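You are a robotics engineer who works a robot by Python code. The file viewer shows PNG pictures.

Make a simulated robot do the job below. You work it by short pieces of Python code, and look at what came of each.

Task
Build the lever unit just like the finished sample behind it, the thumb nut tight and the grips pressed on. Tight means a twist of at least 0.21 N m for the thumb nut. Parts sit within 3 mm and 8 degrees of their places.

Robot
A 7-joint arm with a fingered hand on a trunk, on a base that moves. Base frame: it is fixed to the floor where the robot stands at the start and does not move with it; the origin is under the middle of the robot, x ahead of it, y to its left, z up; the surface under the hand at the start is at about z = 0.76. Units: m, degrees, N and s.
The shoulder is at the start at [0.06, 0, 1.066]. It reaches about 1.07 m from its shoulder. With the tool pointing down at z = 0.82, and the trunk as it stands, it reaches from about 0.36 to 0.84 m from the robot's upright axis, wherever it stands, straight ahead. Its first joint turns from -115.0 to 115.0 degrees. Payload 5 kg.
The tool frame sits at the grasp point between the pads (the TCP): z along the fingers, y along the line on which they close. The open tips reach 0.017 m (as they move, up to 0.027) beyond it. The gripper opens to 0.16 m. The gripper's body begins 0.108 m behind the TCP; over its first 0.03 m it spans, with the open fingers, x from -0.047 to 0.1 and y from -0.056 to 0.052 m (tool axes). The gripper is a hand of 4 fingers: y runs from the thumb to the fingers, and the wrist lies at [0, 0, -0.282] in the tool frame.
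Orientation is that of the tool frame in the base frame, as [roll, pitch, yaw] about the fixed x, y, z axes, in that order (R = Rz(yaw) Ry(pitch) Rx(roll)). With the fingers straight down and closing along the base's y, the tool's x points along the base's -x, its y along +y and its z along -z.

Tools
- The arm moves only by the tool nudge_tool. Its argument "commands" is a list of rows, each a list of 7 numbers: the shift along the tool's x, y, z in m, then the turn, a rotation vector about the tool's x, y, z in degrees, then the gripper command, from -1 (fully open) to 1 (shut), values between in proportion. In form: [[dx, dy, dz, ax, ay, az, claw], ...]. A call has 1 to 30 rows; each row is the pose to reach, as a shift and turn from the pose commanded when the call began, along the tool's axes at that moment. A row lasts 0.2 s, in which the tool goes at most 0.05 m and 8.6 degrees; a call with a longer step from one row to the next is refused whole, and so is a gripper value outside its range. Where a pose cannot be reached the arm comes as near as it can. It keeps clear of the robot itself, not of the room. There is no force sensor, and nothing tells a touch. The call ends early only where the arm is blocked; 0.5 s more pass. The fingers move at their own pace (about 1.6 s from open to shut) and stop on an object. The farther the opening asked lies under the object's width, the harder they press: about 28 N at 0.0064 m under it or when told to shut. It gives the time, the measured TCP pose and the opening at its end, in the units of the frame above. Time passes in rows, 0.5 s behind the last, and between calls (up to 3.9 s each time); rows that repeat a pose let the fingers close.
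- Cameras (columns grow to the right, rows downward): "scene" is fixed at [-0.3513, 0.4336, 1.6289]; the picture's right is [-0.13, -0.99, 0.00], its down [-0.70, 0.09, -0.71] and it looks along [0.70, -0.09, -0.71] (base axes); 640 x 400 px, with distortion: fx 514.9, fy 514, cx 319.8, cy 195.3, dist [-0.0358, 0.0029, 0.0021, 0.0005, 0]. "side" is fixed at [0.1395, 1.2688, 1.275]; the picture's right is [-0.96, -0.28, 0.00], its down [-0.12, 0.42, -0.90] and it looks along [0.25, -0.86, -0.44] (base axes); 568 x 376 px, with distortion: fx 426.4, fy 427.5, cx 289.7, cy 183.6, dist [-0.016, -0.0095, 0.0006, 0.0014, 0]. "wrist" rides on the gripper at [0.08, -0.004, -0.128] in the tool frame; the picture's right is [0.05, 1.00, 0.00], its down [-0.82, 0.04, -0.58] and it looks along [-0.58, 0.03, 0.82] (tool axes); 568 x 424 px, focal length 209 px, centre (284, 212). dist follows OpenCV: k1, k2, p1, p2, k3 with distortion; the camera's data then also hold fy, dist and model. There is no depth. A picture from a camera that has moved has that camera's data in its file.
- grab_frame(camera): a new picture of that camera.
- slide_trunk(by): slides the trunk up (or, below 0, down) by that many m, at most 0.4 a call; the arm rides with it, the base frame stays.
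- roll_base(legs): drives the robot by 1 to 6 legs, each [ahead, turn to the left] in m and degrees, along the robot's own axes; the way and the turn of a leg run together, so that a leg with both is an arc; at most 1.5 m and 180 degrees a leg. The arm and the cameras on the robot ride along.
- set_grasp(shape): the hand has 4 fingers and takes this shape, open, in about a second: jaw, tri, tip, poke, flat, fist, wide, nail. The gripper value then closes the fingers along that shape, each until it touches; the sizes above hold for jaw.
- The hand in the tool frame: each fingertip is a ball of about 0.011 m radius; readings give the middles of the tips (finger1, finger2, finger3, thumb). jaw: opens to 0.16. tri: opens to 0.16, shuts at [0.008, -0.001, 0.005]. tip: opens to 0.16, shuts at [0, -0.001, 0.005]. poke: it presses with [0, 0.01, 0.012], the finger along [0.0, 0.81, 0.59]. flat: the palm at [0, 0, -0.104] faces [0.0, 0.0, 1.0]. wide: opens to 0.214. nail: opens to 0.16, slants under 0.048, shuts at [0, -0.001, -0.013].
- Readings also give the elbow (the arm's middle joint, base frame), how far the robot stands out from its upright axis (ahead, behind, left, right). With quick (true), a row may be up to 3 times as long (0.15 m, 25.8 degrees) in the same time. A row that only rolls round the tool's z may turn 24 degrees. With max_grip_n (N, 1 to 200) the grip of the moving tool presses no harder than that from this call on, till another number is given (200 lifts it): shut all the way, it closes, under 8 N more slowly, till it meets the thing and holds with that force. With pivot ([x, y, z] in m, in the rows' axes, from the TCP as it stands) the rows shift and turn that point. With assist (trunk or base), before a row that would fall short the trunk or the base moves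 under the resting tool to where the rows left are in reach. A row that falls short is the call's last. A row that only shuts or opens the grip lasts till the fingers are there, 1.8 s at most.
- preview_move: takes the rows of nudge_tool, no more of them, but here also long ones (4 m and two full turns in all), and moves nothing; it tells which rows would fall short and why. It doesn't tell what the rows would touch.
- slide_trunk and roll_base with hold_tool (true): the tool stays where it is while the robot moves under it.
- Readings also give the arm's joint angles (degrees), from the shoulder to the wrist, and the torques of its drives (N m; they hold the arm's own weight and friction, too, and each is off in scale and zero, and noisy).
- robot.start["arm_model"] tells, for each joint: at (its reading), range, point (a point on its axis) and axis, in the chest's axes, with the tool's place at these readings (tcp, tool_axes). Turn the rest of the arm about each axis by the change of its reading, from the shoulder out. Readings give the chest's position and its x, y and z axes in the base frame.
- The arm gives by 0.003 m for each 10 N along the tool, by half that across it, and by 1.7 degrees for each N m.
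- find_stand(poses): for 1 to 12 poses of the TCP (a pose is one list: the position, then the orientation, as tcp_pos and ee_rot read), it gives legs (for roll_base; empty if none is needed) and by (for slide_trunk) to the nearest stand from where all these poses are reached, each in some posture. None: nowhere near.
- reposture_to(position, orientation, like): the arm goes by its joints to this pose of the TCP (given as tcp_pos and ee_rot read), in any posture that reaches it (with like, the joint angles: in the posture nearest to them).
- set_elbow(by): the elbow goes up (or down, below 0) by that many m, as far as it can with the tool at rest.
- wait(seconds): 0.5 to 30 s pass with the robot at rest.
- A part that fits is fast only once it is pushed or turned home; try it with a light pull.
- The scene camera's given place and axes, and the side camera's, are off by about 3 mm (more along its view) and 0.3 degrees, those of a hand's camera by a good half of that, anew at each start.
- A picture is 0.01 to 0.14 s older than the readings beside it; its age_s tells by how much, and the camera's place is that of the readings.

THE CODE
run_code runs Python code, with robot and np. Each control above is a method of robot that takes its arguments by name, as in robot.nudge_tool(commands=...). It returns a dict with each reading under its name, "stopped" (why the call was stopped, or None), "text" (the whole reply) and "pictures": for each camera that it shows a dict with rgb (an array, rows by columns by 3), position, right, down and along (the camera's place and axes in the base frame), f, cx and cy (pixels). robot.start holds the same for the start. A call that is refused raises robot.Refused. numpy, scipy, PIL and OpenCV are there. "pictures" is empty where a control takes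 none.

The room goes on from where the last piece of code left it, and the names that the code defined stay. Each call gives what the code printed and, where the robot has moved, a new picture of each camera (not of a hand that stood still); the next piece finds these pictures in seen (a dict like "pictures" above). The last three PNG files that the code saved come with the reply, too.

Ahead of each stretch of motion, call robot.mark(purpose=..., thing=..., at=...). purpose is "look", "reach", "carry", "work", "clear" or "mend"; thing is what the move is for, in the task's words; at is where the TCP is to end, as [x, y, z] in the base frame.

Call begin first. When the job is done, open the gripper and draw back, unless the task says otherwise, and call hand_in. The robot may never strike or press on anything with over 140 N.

Request:
begin()

```text
The code runs in /workdir/runs/start0.
t: 0.0
tcp_pos: [0.516, 0.257, 1.1304]
ee_rot: [-180.0, 0.0, 180.0]
width: 0.1599
shape: jaw
fingertips: [[0.0294, 0.0899, 0.0073], [0.0002, 0.09, 0.0066], [-0.0299, 0.0902, 0.0071], [0.0008, -0.0917, 0.004]]
joint angles: [-12.5, 14.1, 20.7, 85.4, -34.7, 97.6, -86.4]
joint torques: [-0.01, -18.82, 1.15, -8.78, 0.17, 0.08, -0.14]
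elbow: [0.1852, 0.0423, 1.4312]
trunk travel left (down, up): [-0.675, 0.315]
robot x, y, heading: [0.0006, 0.0025, -0.2]
stands out: [0.568, 0.302, 0.359, 0.345]
chest position: [0.0001, 0.0004, 1.0646]
chest axes: [[1.0, 0.0, 0.0], [0.0, 1.0, -0.0001], [0.0, 0.0001, 1.0]]
at 0 s; pictures: scene, wrist, side
```

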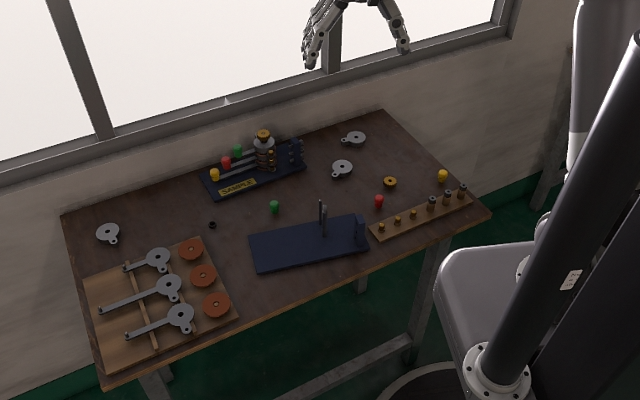

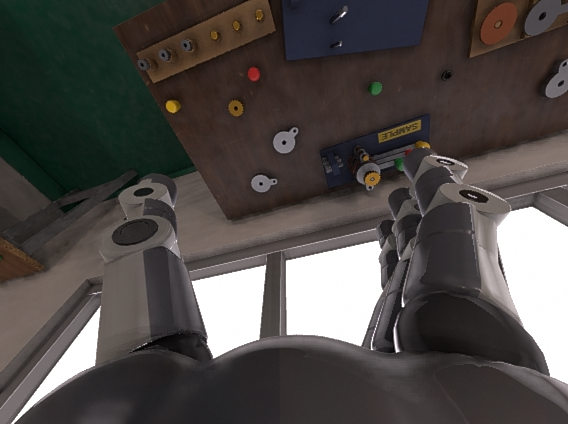

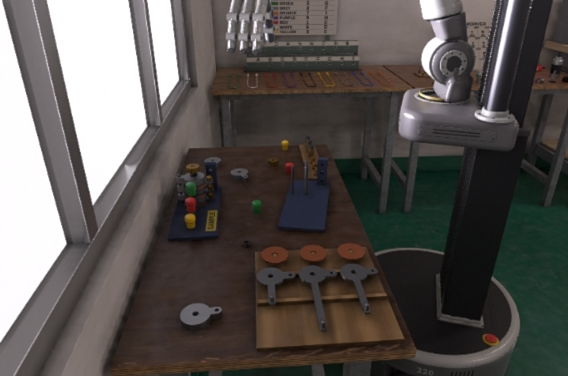

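```python
import numpy as np, cv2, json, os
from PIL import Image
print(robot.start.keys())
for k,v in robot.start.items():
    if k not in('pictures','text'): print(k, v)
for c,p in robot.start['pictures'].items():
    print(c, {k:(v if k!='rgb' else v.shape) for k,v in p.items()})
def crop(img,box,s,name):
    x0,y0,x1,y1=box
    im=Image.fromarray(img[y0:y1,x0:x1]).resize(((x1-x0)*s,(y1-y0)*s),Image.BICUBIC)
    im.save(name)
P0=robot.start['pictures']
crop(P0['scene']['rgb'],(190,115,320,210),9,'a.png')
crop(P0['side']['rgb'],(155,145,255,250),9,'b.png')
crop(P0['wrist']['rgb'],(310,100,450,200),8,'c.png')
print(os.getcwd(), os.listdir('.'))
```

```text
dict_keys(['stopped', 'text', 't', 'tcp_pos', 'ee_rot', 'width', 'shape', 'fingertips', 'joint angles', 'joint torques', 'elbow', 'trunk travel left (down, up)', 'robot x, y, heading', 'stands out', 'chest position', 'chest axes', 'pictures', 'arm_model'])
stopped None
t 0.0
tcp_pos [0.516, 0.257, 1.1304]
ee_rot [-180.0, 0.0, 180.0]
width 0.1599
shape jaw
fingertips [[0.0294, 0.0899, 0.0073], [0.0002, 0.09, 0.0066], [-0.0299, 0.0902, 0.0071], [0.0008, -0.0917, 0.004]]
joint angles [-12.5, 14.1, 20.7, 85.4, -34.7, 97.6, -86.4]
joint torques [-0.01, -18.82, 1.15, -8.78, 0.17, 0.08, -0.14]
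elbow [0.1852, 0.0423, 1.4312]
trunk travel left (down, up) [-0.675, 0.315]
robot x, y, heading [0.0006, 0.0025, -0.2]
stands out [0.568, 0.302, 0.359, 0.345]
chest position [0.0001, 0.0004, 1.0646]
chest axes [[1.0, 0.0, 0.0], [0.0, 1.0, -0.0001], [0.0, 0.0001, 1.0]]
arm_model {'at': [-12.5, 14.13, 20.7, 85.43, -34.73, 97.61, -86.36], 'range': [[-112.0, 112.0], [-18.0, 155.0], [-147.0, 147.0], [2.0, 147.0], [-164.0, 164.0], [-164.0, 164.0], [-172.0, 172.0]], 'point': [[0.06, -0.0001, -0.0999], [0.06, -0.0001, 0.0001], [0.0876, 0.006, 0.1126], [0.1841, 0.0417, 0.3662], [0.2948, 0.1105, 0.3862], [0.5155, 0.2559, 0.346], [0.5155, 0.256, 0.276]], 'axis': [[0.0, 0.0001, -1.0], [-0.2164, 0.9763, 0.0001], [0.2383, 0.0527, 0.9698], [-0.5372, 0.839, 0.0864], [0.8255, 0.544, -0.1504], [-0.0548, 0.8646, -0.4995], [0.0002, 0.0007, -1.0]], 'slides': [False, False, False, False, False, False, False], 'tcp': [0.5156, 0.2561, 0.0643], 'tool_axes': [[-1.0, 0.0001, -0.0002], [0.0001, 1.0, 0.0007], [0.0002, 0.0007, -1.0]]}
scene {'position': array([-0.3513,  0.4336,  1.6289]), 'right': array([-0.1304, -0.9915,  0.    ]), 'down': array([-0.703 ,  0.0925, -0.7052]), 'along': array([ 0.6991, -0.092 , -0.709 ]), 'f': 514.9, 'cx': 319.8, 'cy': 195.3, 'fy': 514.0, 'dist': array([-0.0358,  0.0029,  0.0021,  0.0005,  0.    ]), 'model': 'radial', 'age_s': 0.037, 'rgb': (400, 640, 3)}
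wrist {'position': array([0.4352, 0.2529, 1.2587]), 'right': array([-5.230e-02,  9.987e-01, -1.000e-04]), 'down': array([0.8155, 0.0427, 0.5772]), 'along': array([ 0.5764,  0.0301, -0.8166]), 'f': 209.1, 'cx': 284.0, 'cy': 212.0, 'age_s': 0.033, 'rgb': (424, 568, 3)}
side {'position': array([0.1395, 1.2688, 1.275 ]), 'right': array([-0.9596, -0.2815,  0.    ]), 'down': array([-0.1233,  0.4204, -0.8989]), 'along': array([ 0.2531, -0.8626, -0.4381]), 'f': 426.4, 'cx': 289.7, 'cy': 183.6, 'fy': 427.5, 'dist': array([-0.016 , -0.0095,  0.0006,  0.0014,  0.    ]), 'model': 'radial', 'age_s': 0.078, 'rgb': (376, 568, 3)}
/workdir/runs/start0 ['now.json', '.link', '.new', 'a.png', '.mark', 'c.png', '.shown', 'printed.txt', 'pics', 'b.png']
at 0 s; pictures: a.png, b.png, c.png
```

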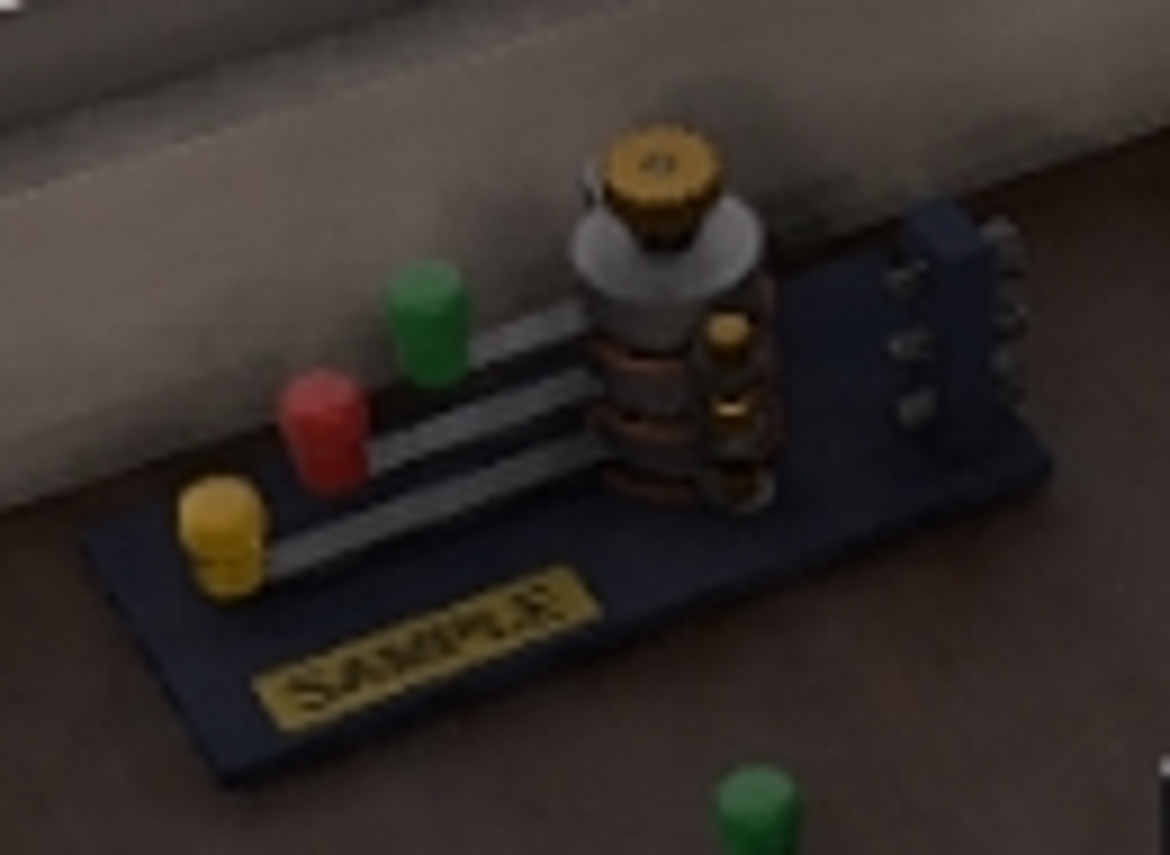

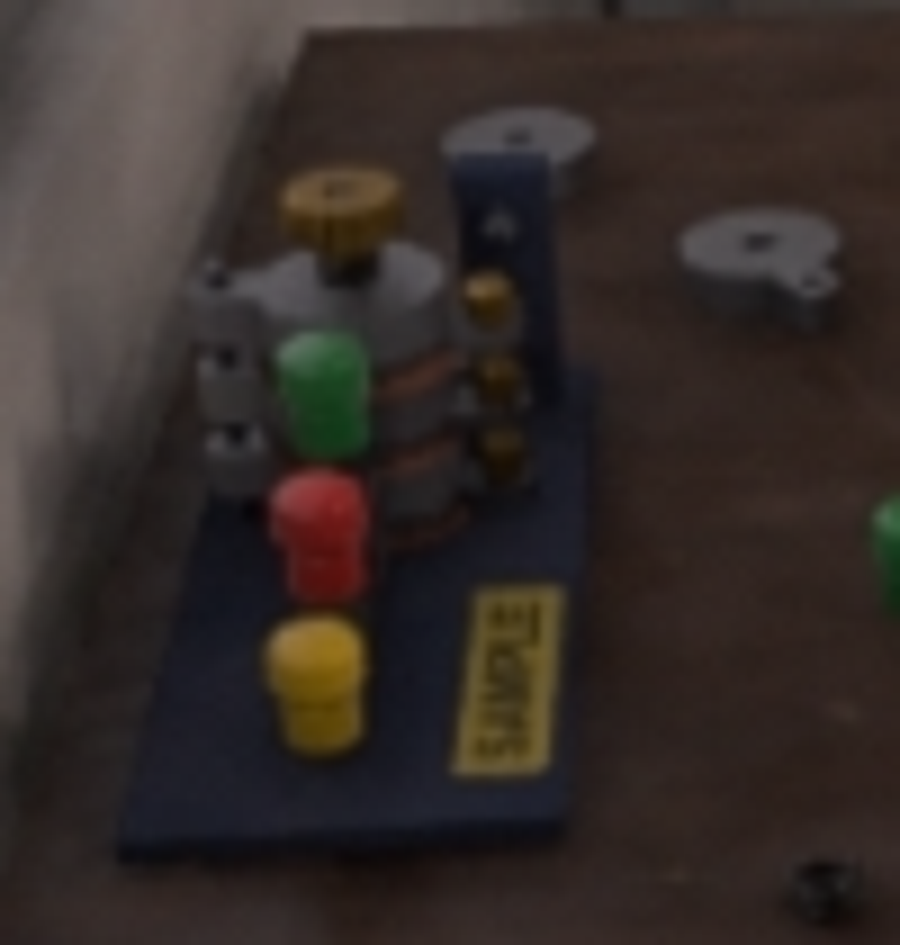

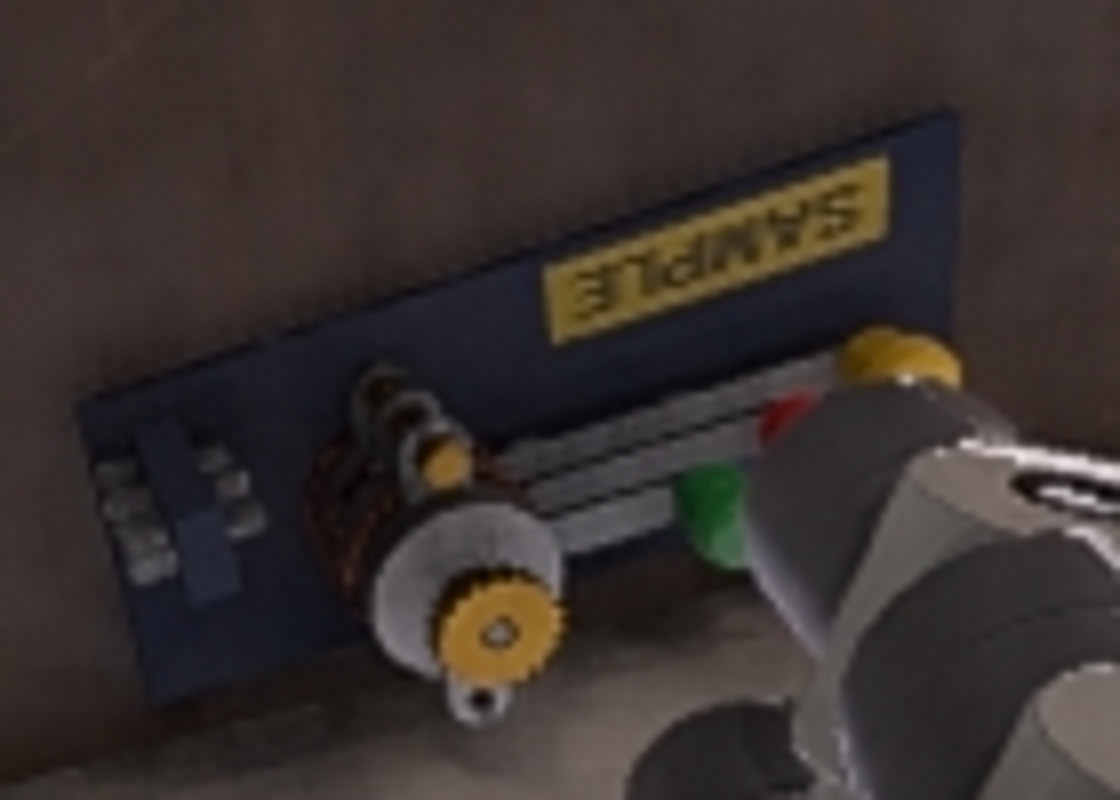

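```python
def grab(cam,n=8):
    ims=[]
    for i in range(n):
        r=robot.grab_frame(camera=cam)
        p=r['pictures'][cam]
        ims.append(p['rgb'].astype(np.float32))
    p=dict(p); p['avg']=np.mean(ims,0); p['r']={k:v for k,v in r.items() if k not in('pictures','text')}
    return p
S0={c:grab(c,16) for c in('scene','side','wrist')}
print(S0['scene']['r'])
def show(p,box,s,name,gam=0.65,grid=True,gain=1.0):
    img=p['avg'] if 'avg' in p else p['rgb'].astype(np.float32)
    x0,y0,x1,y1=box
    a=np.clip(img[y0:y1,x0:x1]*gain/255.,0,1)**gam*255
    a=cv2.resize(a,None,fx=s,fy=s,interpolation=cv2.INTER_CUBIC)
    a=np.ascontiguousarray(np.clip(a,0,255).astype(np.uint8))
    if grid:
        st=10 if s>=5 else 20
        if s<=2: st=50
        for x in range((x0//st+1)*st,x1,st):
            X=int((x-x0+0.5)*s); cv2.line(a,(X,0),(X,8),(255,255,0),1); cv2.putText(a,str(x),(X-12,20),0,0.4,(255,255,0),1)
        for y in range((y0//st+1)*st,y1,st):
            Y=int((y-y0+0.5)*s); cv2.line(a,(0,Y),(8,Y),(255,255,0),1); cv2.putText(a,str(y),(10,Y+4),0,0.4,(255,255,0),1)
    if name: Image.fromarray(a).save(name)
    return a
show(S0['scene'],(190,115,320,210),9,'a.png')
show(S0['scene'],(320,120,490,260),7,'b.png')
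show(S0['scene'],(70,200,260,380),6,'c.png')
```

```text
{'stopped': None, 'taken': ''}
at 0 s; pictures: a.png, b.png, c.png
```

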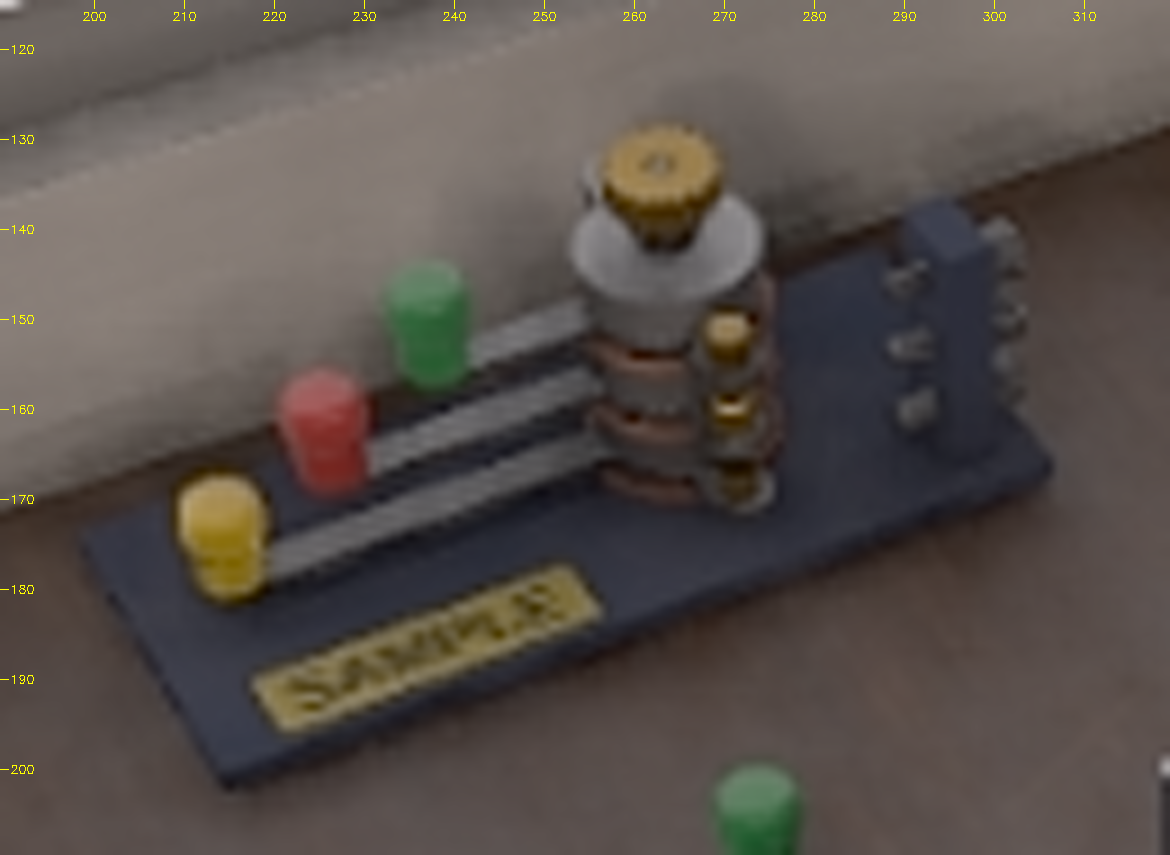

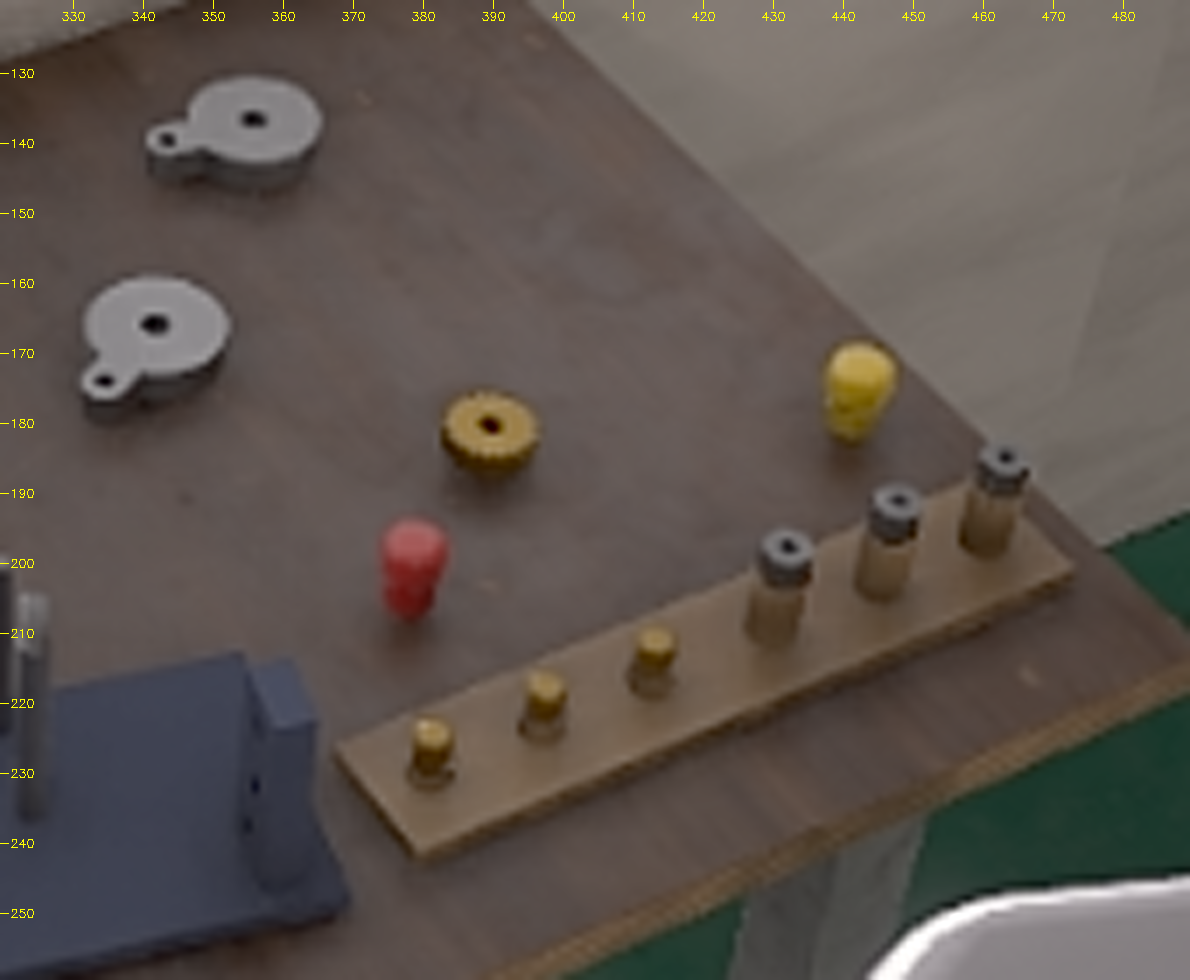

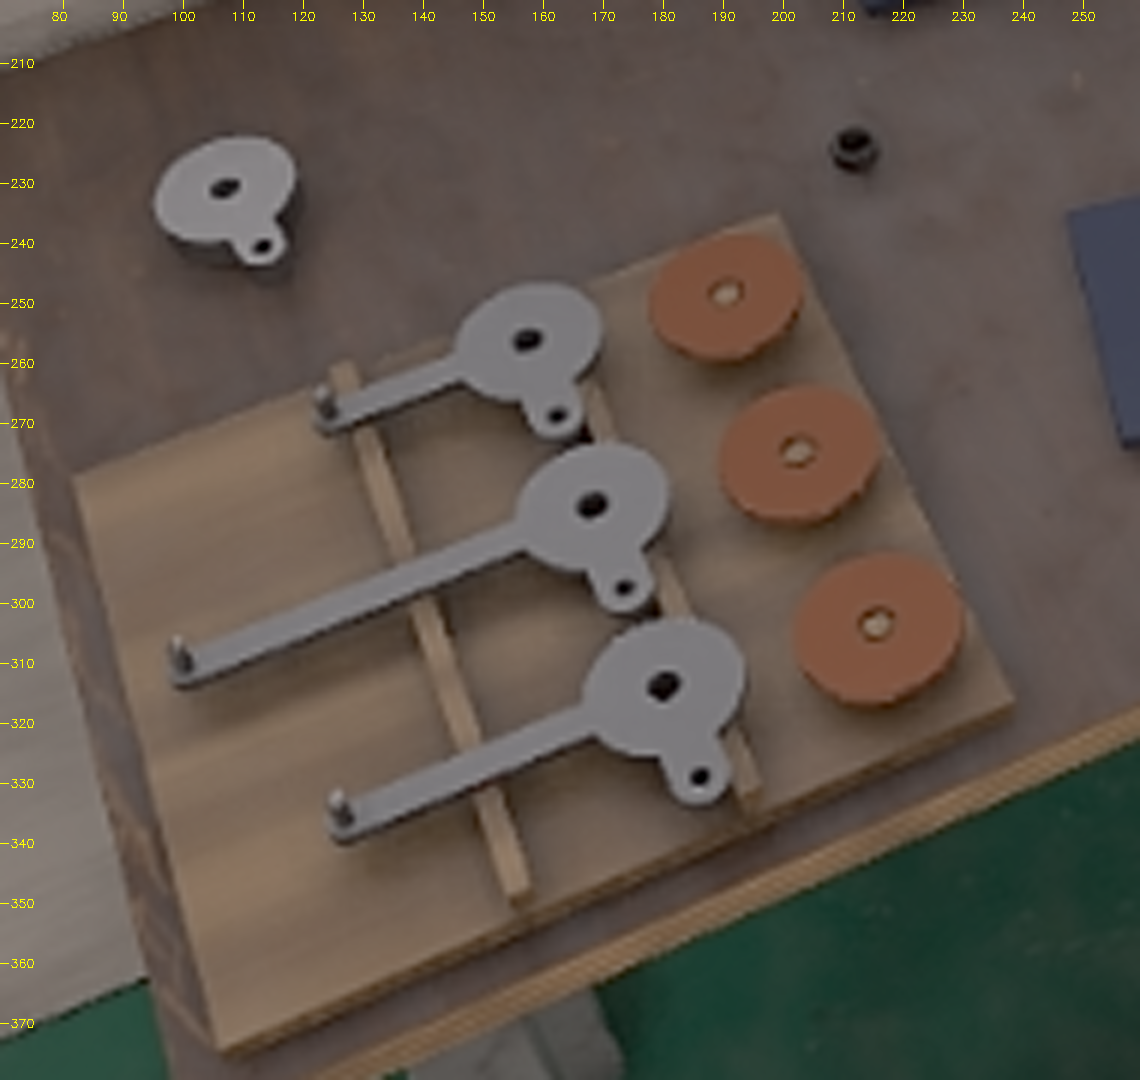

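```python
show(S0['scene'],(235,185,385,285),8,'a.png')
show(S0['side'],(255,130,345,240),10,'b.png')
show(S0['wrist'],(110,0,370,130),5,'c.png')
```

```text
at 0 s; pictures: a.png, b.png, c.png
```

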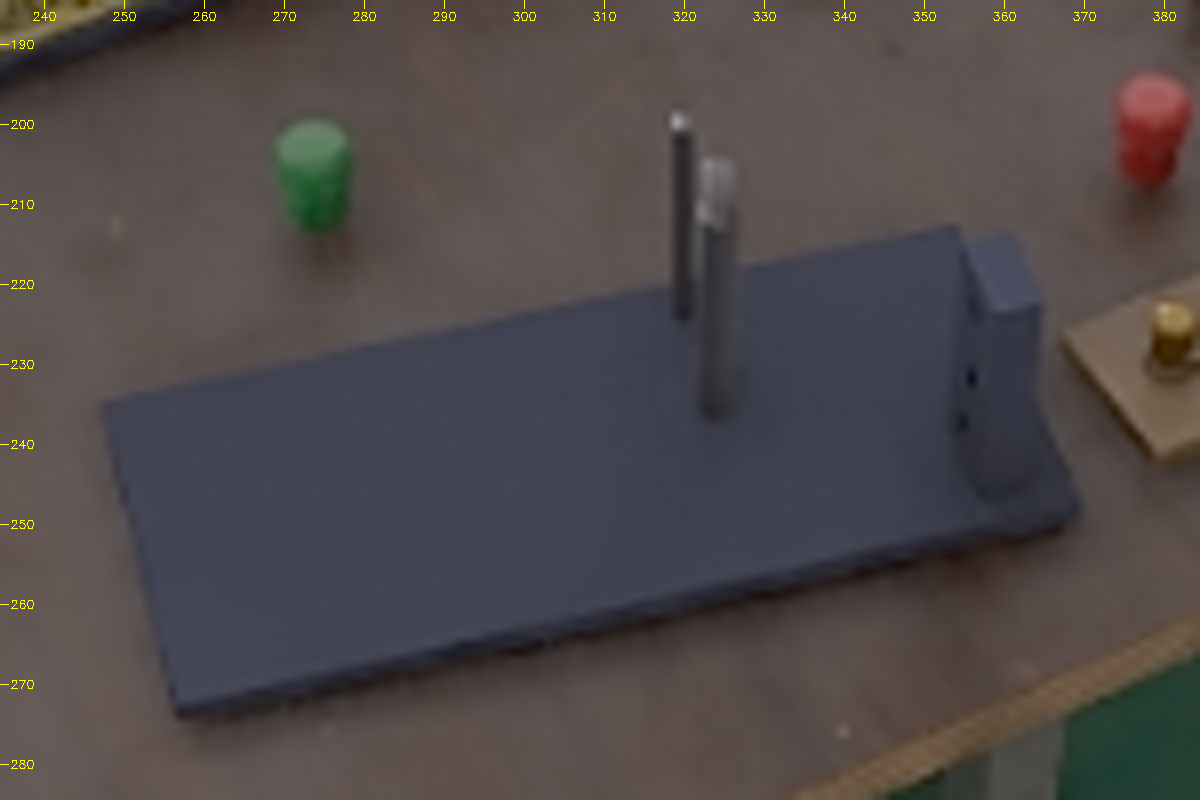

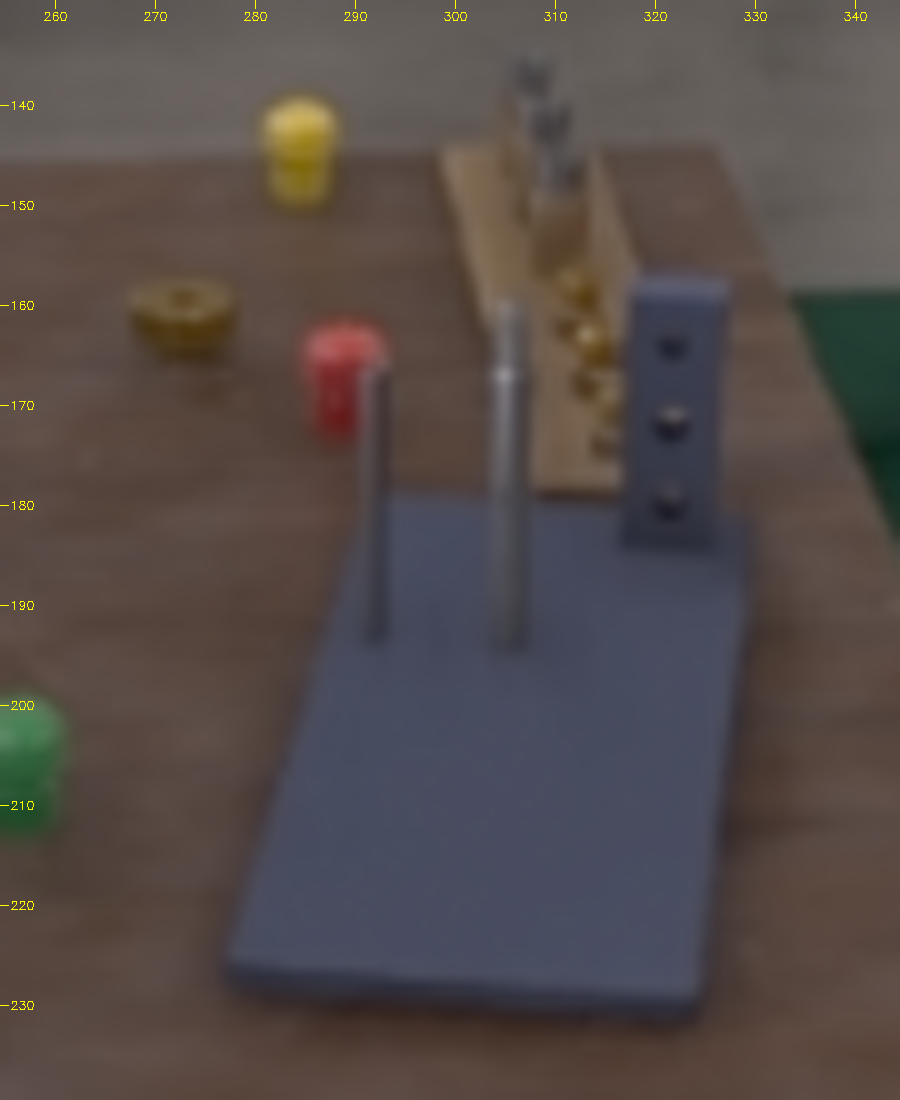

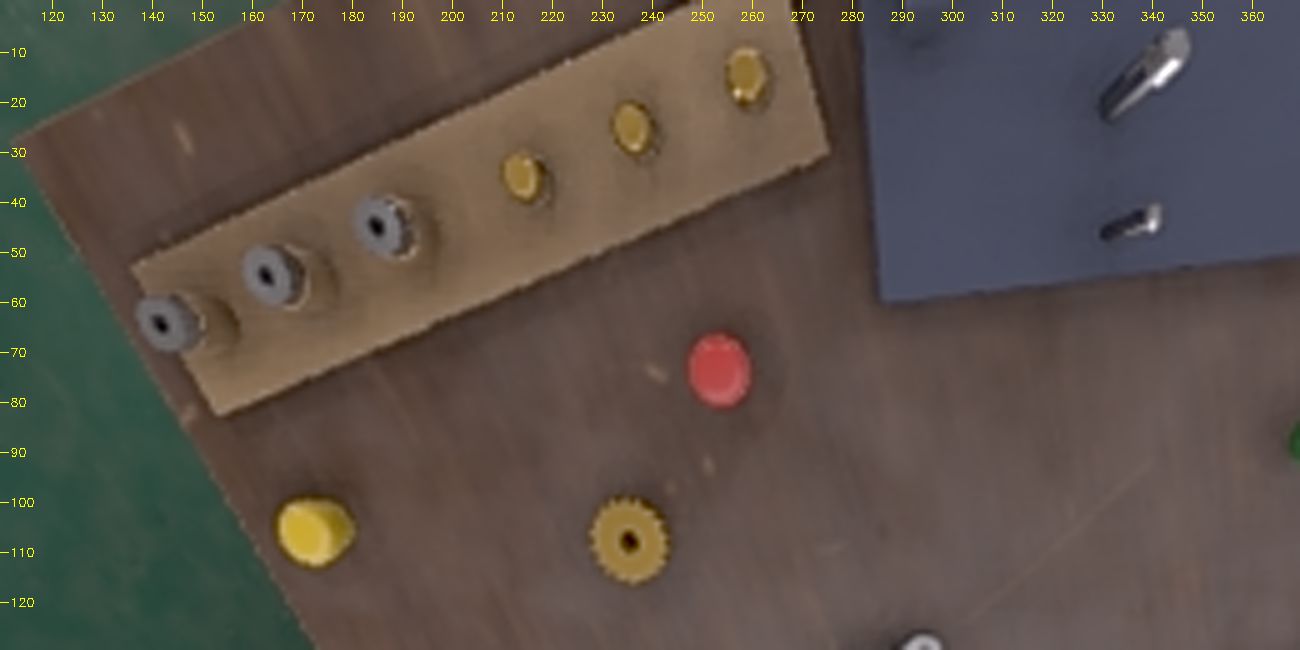

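```python
show(S0['side'],(160,150,230,245),12,'a.png',gam=0.55)
show(S0['side'],(170,230,410,360),5,'b.png')
show(S0['wrist'],(315,130,405,200),13,'c.png',gam=0.55)
```

```text
at 0 s; pictures: a.png, b.png, c.png
```

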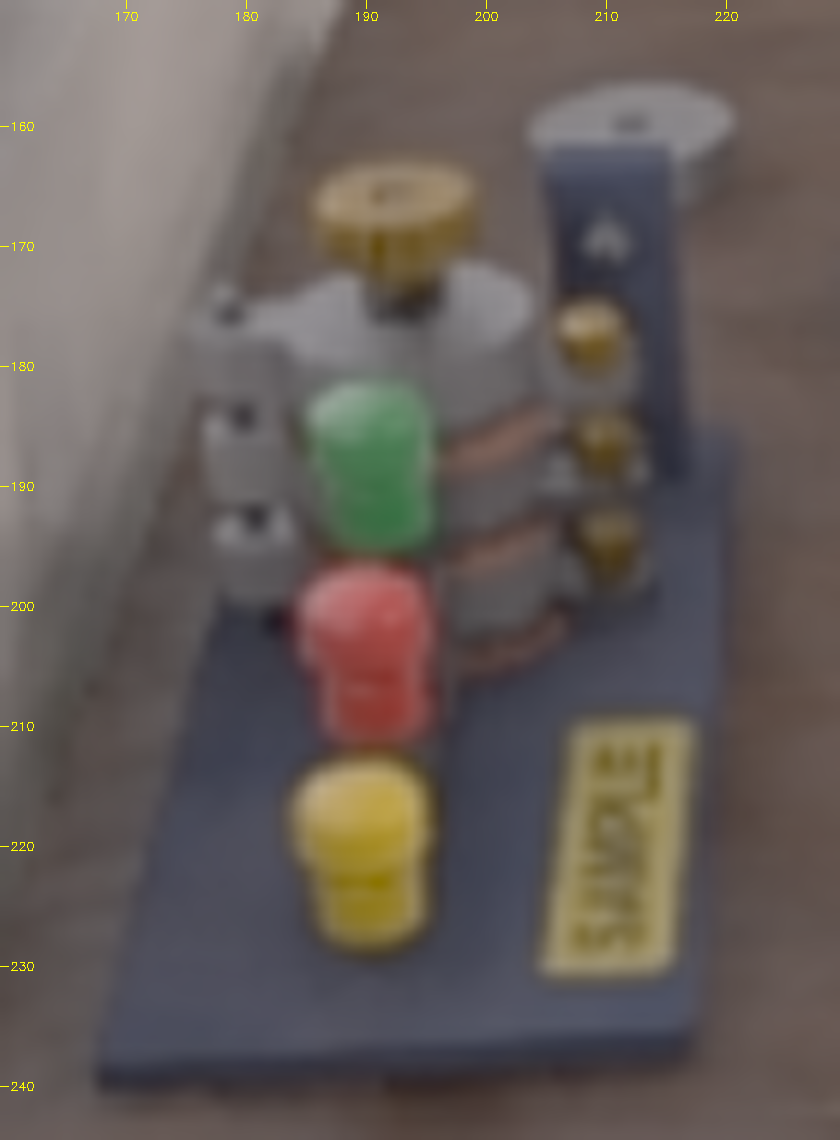

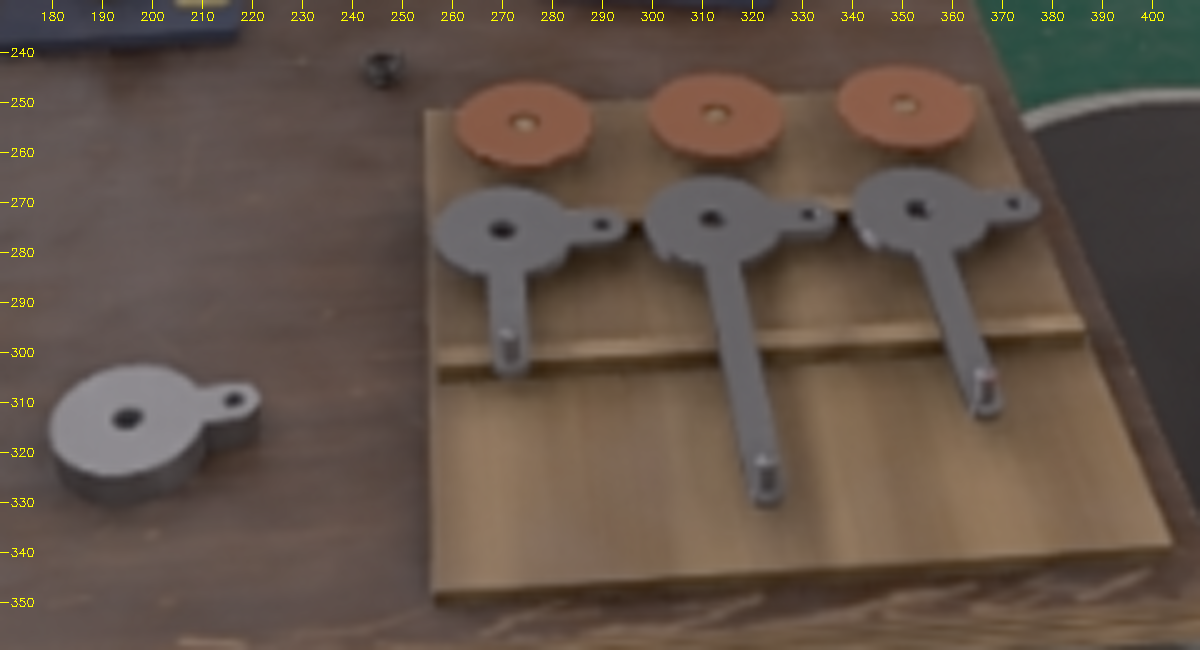

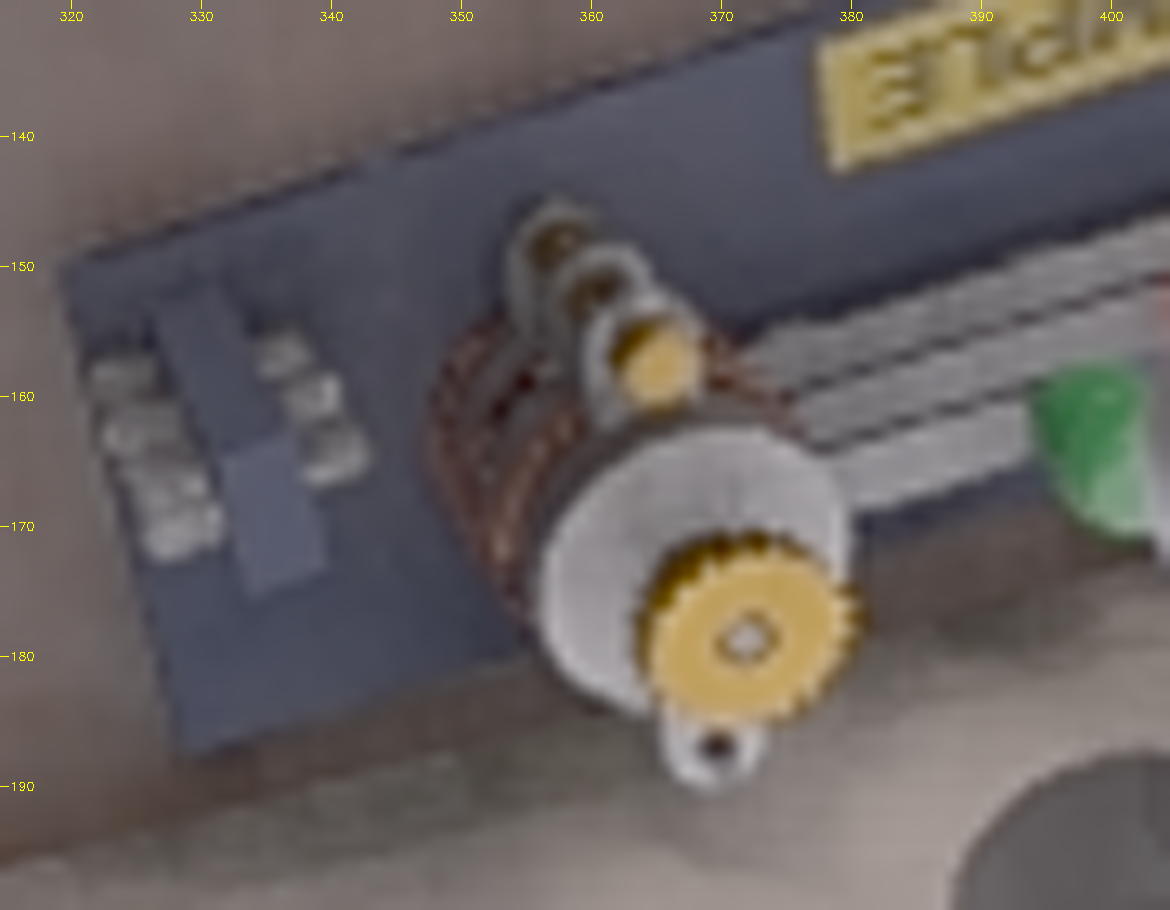

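```python
from scipy.spatial.transform import Rotation as Rot
from scipy.optimize import least_squares
def camR(p):
    M=np.array([p['right'],p['down'],p['along']],float)
    U,_,Vt=np.linalg.svd(M); return U@Vt
def proj(p,X):
    X=np.atleast_2d(np.array(X,float))
    c=(X-p['position'])@camR(p).T
    x=c[:,0]/c[:,2]; y=c[:,1]/c[:,2]
    if 'dist' in p:
        k1,k2,p1,p2,k3=p['dist']; r2=x*x+y*y; f=1+k1*r2+k2*r2*r2+k3*r2**3
        x,y=x*f+2*p1*x*y+p2*(r2+2*x*x), y*f+p1*(r2+2*y*y)+2*p2*x*y
    return np.stack([p['f']*x+p['cx'],p.get('fy',p['f'])*y+p['cy']],1)
def ray(p,uv):
    K=np.array([[p['f'],0,p['cx']],[0,p.get('fy',p['f']),p['cy']],[0,0,1.]])
    n=cv2.undistortPoints(np.array(uv,float).reshape(-1,1,2),K,np.array(p.get('dist',np.zeros(5)),float)).reshape(-1,2)
    d=np.c_[n,np.ones(len(n))]@camR(p)
    return d/np.linalg.norm(d,axis=1)[:,None]
def onz(p,uv,z):
    d=ray(p,uv); t=(z-p['position'][2])/d[:,2]
    X=p['position']+d*t[:,None]
    return X[0] if len(X)==1 else X
def tri(obs):
    A=np.zeros((3,3)); b=np.zeros(3)
    for p,uv in obs:
        d=ray(p,uv)[0]; M=np.eye(3)-np.outer(d,d); A+=M; b+=M@p['position']
    X=np.linalg.solve(A,b)
    r=least_squares(lambda X:np.concatenate([proj(p,X)[0]-uv for p,uv in obs]),X)
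    return r.x,r.fun
np.set_printoptions(precision=4,suppress=True,linewidth=150)
sc,sd,w0=S0['scene'],S0['side'],S0['wrist']
show(w0,(200,100,330,230),8,'a.png')
show(w0,(440,0,568,110),9,'b.png')
show(w0,(320,0,460,110),8,'c.png')
def px(box,s,X,Y): return (box[0]+X/s-0.5, box[1]+Y/s-0.5)
b1=(320,120);b2=(70,200);b3=(235,185);b4=(255,130);b5=(110,0);b6=(160,150);b7=(170,230);b8=(315,130);b9=(190,115)
pts={
'nut':[(sc,px(b1,7,490,425)),(sd,px(b4,10,184,298)),(w0,px(b5,5,629,541))],
'red':[(sc,px(b1,7,415,540)),(sd,px(b4,10,345,338)),(w0,px(b5,5,718,370))],
'yel':[(sc,px(b1,7,862,362)),(sd,px(b4,10,301,112)),(w0,px(b5,5,305,533))],
'adj1':[(sc,px(b1,7,787,546)),(w0,px(b5,5,377,227))],
'adj2':[(sc,px(b1,7,898,499)),(w0,px(b5,5,266,275))],
'adj3':[(sc,px(b1,7,1005,456)),(w0,px(b5,5,161,324)),(sd,px(b4,10,530,70))],
'pin1':[(sc,px(b1,7,433,732)),(w0,px(b5,5,745,74))],
'pin2':[(sc,px(b1,7,546,685)),(w0,px(b5,5,631,126))],
'pin3':[(sc,px(b1,7,657,640)),(w0,px(b5,5,521,176))],
'post_top':[(sc,px(b3,8,718,166)),(sd,px(b4,10,511,303)),(w0,px(b5,5,1178,42))],
'post_bot':[(sc,px(b3,8,716,410)),(sd,px(b4,10,509,648)),(w0,px(b5,5,1110,108))],
'guide_top':[(sc,px(b3,8,681,119)),(sd,px(b4,10,375,365)),(w0,px(b5,5,1155,215))],
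'guide_bot':[(sc,px(b3,8,683,314)),(sd,px(b4,10,375,640)),(w0,px(b5,5,1106,234))],
'pl_FL':[(sc,px(b3,8,101,405)),(sd,px(b4,10,224,960))],
'pl_NL':[(sc,px(b3,8,177,706)),(sd,px(b4,10,702,998))],
'pl_FR':[(sc,px(b3,8,958,225)),(w0,px(b5,5,881,303))],
'pl_NR':[(sc,px(b3,8,1081,508)),(sd,px(b4,10,757,515))],
'd1':[(sc,px(b2,6,726,293)),(sd,px(b7,5,525,122))],
'd2':[(sc,px(b2,6,798,451)),(sd,px(b7,5,715,113))],
'd3':[(sc,px(b2,6,877,624)),(sd,px(b7,5,905,104))],
'LS':[(sc,px(b2,6,528,340)),(sd,px(b7,5,502,230))],
'LSlug':[(sc,px(b2,6,557,415)),(sd,px(b7,5,601,225))],
'LL':[(sc,px(b2,6,592,505)),(sd,px(b7,5,711,218))],
'LLlug':[(sc,px(b2,6,624,588)),(sd,px(b7,5,808,214))],
'LM':[(sc,px(b2,6,664,685)),(sd,px(b7,5,917,208))],
'LMlug':[(sc,px(b2,6,700,777)),(sd,px(b7,5,1013,204))],
'LStip':[(sc,px(b2,6,323,392)),(sd,px(b7,5,508,333))],
'LLtip':[(sc,px(b2,6,178,642)),(sd,px(b7,5,766,460))],
'LMtip':[(sc,px(b2,6,338,797)),(sd,px(b7,5,987,373))],
'spA':[(sc,px(b2,6,225,188)),(sd,px(b7,5,127,418))],
'spAlug':[(sc,px(b2,6,263,246)),(sd,px(b7,5,234,400))],
'sleeve':[(sc,px(b2,6,853,141)),(sd,px(b7,5,383,60))],
'spC':[(sc,px(b1,7,253,119)),(sd,px(b6,12,631,124))],
'S_nut':[(sc,px(b9,9,660,164)),(sd,px(b6,12,393,193)),(w0,px(b8,13,746,638))],
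'S_guide':[(sd,px(b6,12,228,308)),(w0,px(b8,13,716,746))],
'S_pin3':[(sc,px(b9,9,729,326)),(sd,px(b6,12,590,312)),(w0,px(b8,13,660,366))],
'S_green':[(sc,px(b9,9,427,285)),(sd,px(b6,12,368,400))],
'S_red':[(sc,px(b9,9,323,394)),(sd,px(b6,12,364,588))],
'S_yel':[(sc,px(b9,9,220,499)),(sd,px(b6,12,360,786))],
'S_plNL':[(sc,px(b9,9,226,772)),(sd,px(b6,12,693,1030))],
'S_plFL':[(sc,px(b9,9,80,540)),(sd,px(b6,12,97,1070))],
'S_plNR':[(sc,px(b9,9,1053,458)),(sd,px(b6,12,740,432)),(w0,px(b8,13,58,268))],
}
T={}
for k,o in pts.items():
    X,f=tri(o); T[k]=X; print(k,X,np.round(f,1))
```

```text
nut [0.5148 0.1542 0.7811] [-1.2 -0.3  1.3  0.5 -0.9  0.5]
red [0.4529 0.1946 0.7927] [-1.2 -0.4  1.3  0.4 -0.9  0.4]
yel [0.5172 0.0253 0.7924] [-1.8 -0.1  1.3  0.9 -1.4  0.7]
adj1 [0.4177 0.0825 0.8078] [-1.5  0.5 -1.1  0.2]
adj2 [0.433  0.0413 0.8081] [-1.7  0.7 -1.3  0.3]
adj3 [ 0.4495 -0.0005  0.8069] [-1.7  0.6 -1.3  0.6  0.7  0.3]
pin1 [0.3705 0.2061 0.7905] [-1.2  0.1 -0.9 -0.1]
pin2 [0.3853 0.1672 0.79  ] [-1.4  0.2 -1.1 -0. ]
pin3 [0.4003 0.1277 0.7889] [-1.7  0.4 -1.3  0. ]
post_top [0.3694 0.3315 0.8695] [-0.9 -0.5  1.8  0.1 -0.4  0.4]
post_bot [0.3703 0.3309 0.7732] [-0.7 -0.7  1.   0.5 -0.4  0.1]
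guide_top [0.4043 0.3365 0.8512] [-0.9 -0.2  1.1 -0.1 -0.4  0.3]
guide_bot [0.4046 0.3356 0.7738] [-0.7 -0.3  1.   0.1 -0.4  0.3]
pl_FL [0.3947 0.4953 0.7727] [ 0.1 -0.9  0.6  0.7]
pl_NL [0.2899 0.4793 0.7725] [ 0.1 -0.5  0.4  0.4]
pl_FR [0.4285 0.2543 0.7723] [-0.9 -0.1 -0.8 -0.2]
pl_NR [0.3252 0.2372 0.7721] [ 0.1 -1.   0.9  0.9]
d1 [0.362  0.6141 0.7846] [ 0.  -0.5  0.3  0.3]
d2 [0.2914 0.5871 0.784 ] [ 0.1 -0.9  0.6  0.6]
d3 [0.22   0.56   0.7838] [ 0.2 -1.1  0.8  0.8]
LS [0.3489 0.6812 0.7856] [ 0.1 -0.5  0.3  0.3]
LSlug [0.315  0.6685 0.7857] [ 0.1 -0.6  0.4  0.4]
LL [0.2769 0.6539 0.7858] [ 0.1 -0.9  0.6  0.6]
LLlug [0.2431 0.6412 0.7853] [ 0.2 -1.1  0.7  0.7]
LM [0.2051 0.6263 0.7851] [ 0.2 -1.1  0.8  0.8]
LMlug [0.1712 0.6134 0.7845] [ 0.3 -1.3  1.   0.9]
LStip [0.3253 0.745  0.7968] [ 0.  -0.2  0.1  0.1]
LLtip [0.2305 0.7775 0.7968] [ 0.  -0.2  0.1  0.1]
LMtip [0.1694 0.7198 0.7967] [ 0.2 -0.7  0.5  0.4]
spA [0.4391 0.8002 0.7791] [ 0.  -0.1  0.   0. ]
spAlug [0.4092 0.7822 0.7789] [ 0. -0.  0.  0.]
sleeve [0.4388 0.5729 0.7729] [ 0.  -0.3  0.2  0.2]
spC [0.6951 0.2006 0.7772] [-0.  -0.4  0.3  0.4]
S_nut [0.6198 0.4431 0.8701] [-0.5  0.7  1.3  0.1 -0.1  1.5]
S_guide [0.6519 0.4568 0.8454] [1.3 0.7 0.3 1.4]
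S_pin3 [0.5862 0.4289 0.8421] [-0.5  0.3  1.4  0.2 -0.1  1.3]
S_green [0.5971 0.5046 0.8567] [-0.  -0.1  0.   0.1]
S_red [0.5844 0.5345 0.8338] [-0.  -0.2  0.1  0.1]
S_yel [0.572  0.5643 0.8109] [-0. -0.  0.  0.]
S_plNL [0.5083 0.5673 0.7728] [-0.   0.1 -0.1 -0.1]
S_plFL [0.6049 0.6083 0.7717] [-0.  -0.1  0.1  0.1]
S_plNR [0.5981 0.3434 0.7741] [-0.6  0.6  1.1 -0.1 -0.2  1.2]
at 0 s; pictures: a.png, b.png, c.png
```

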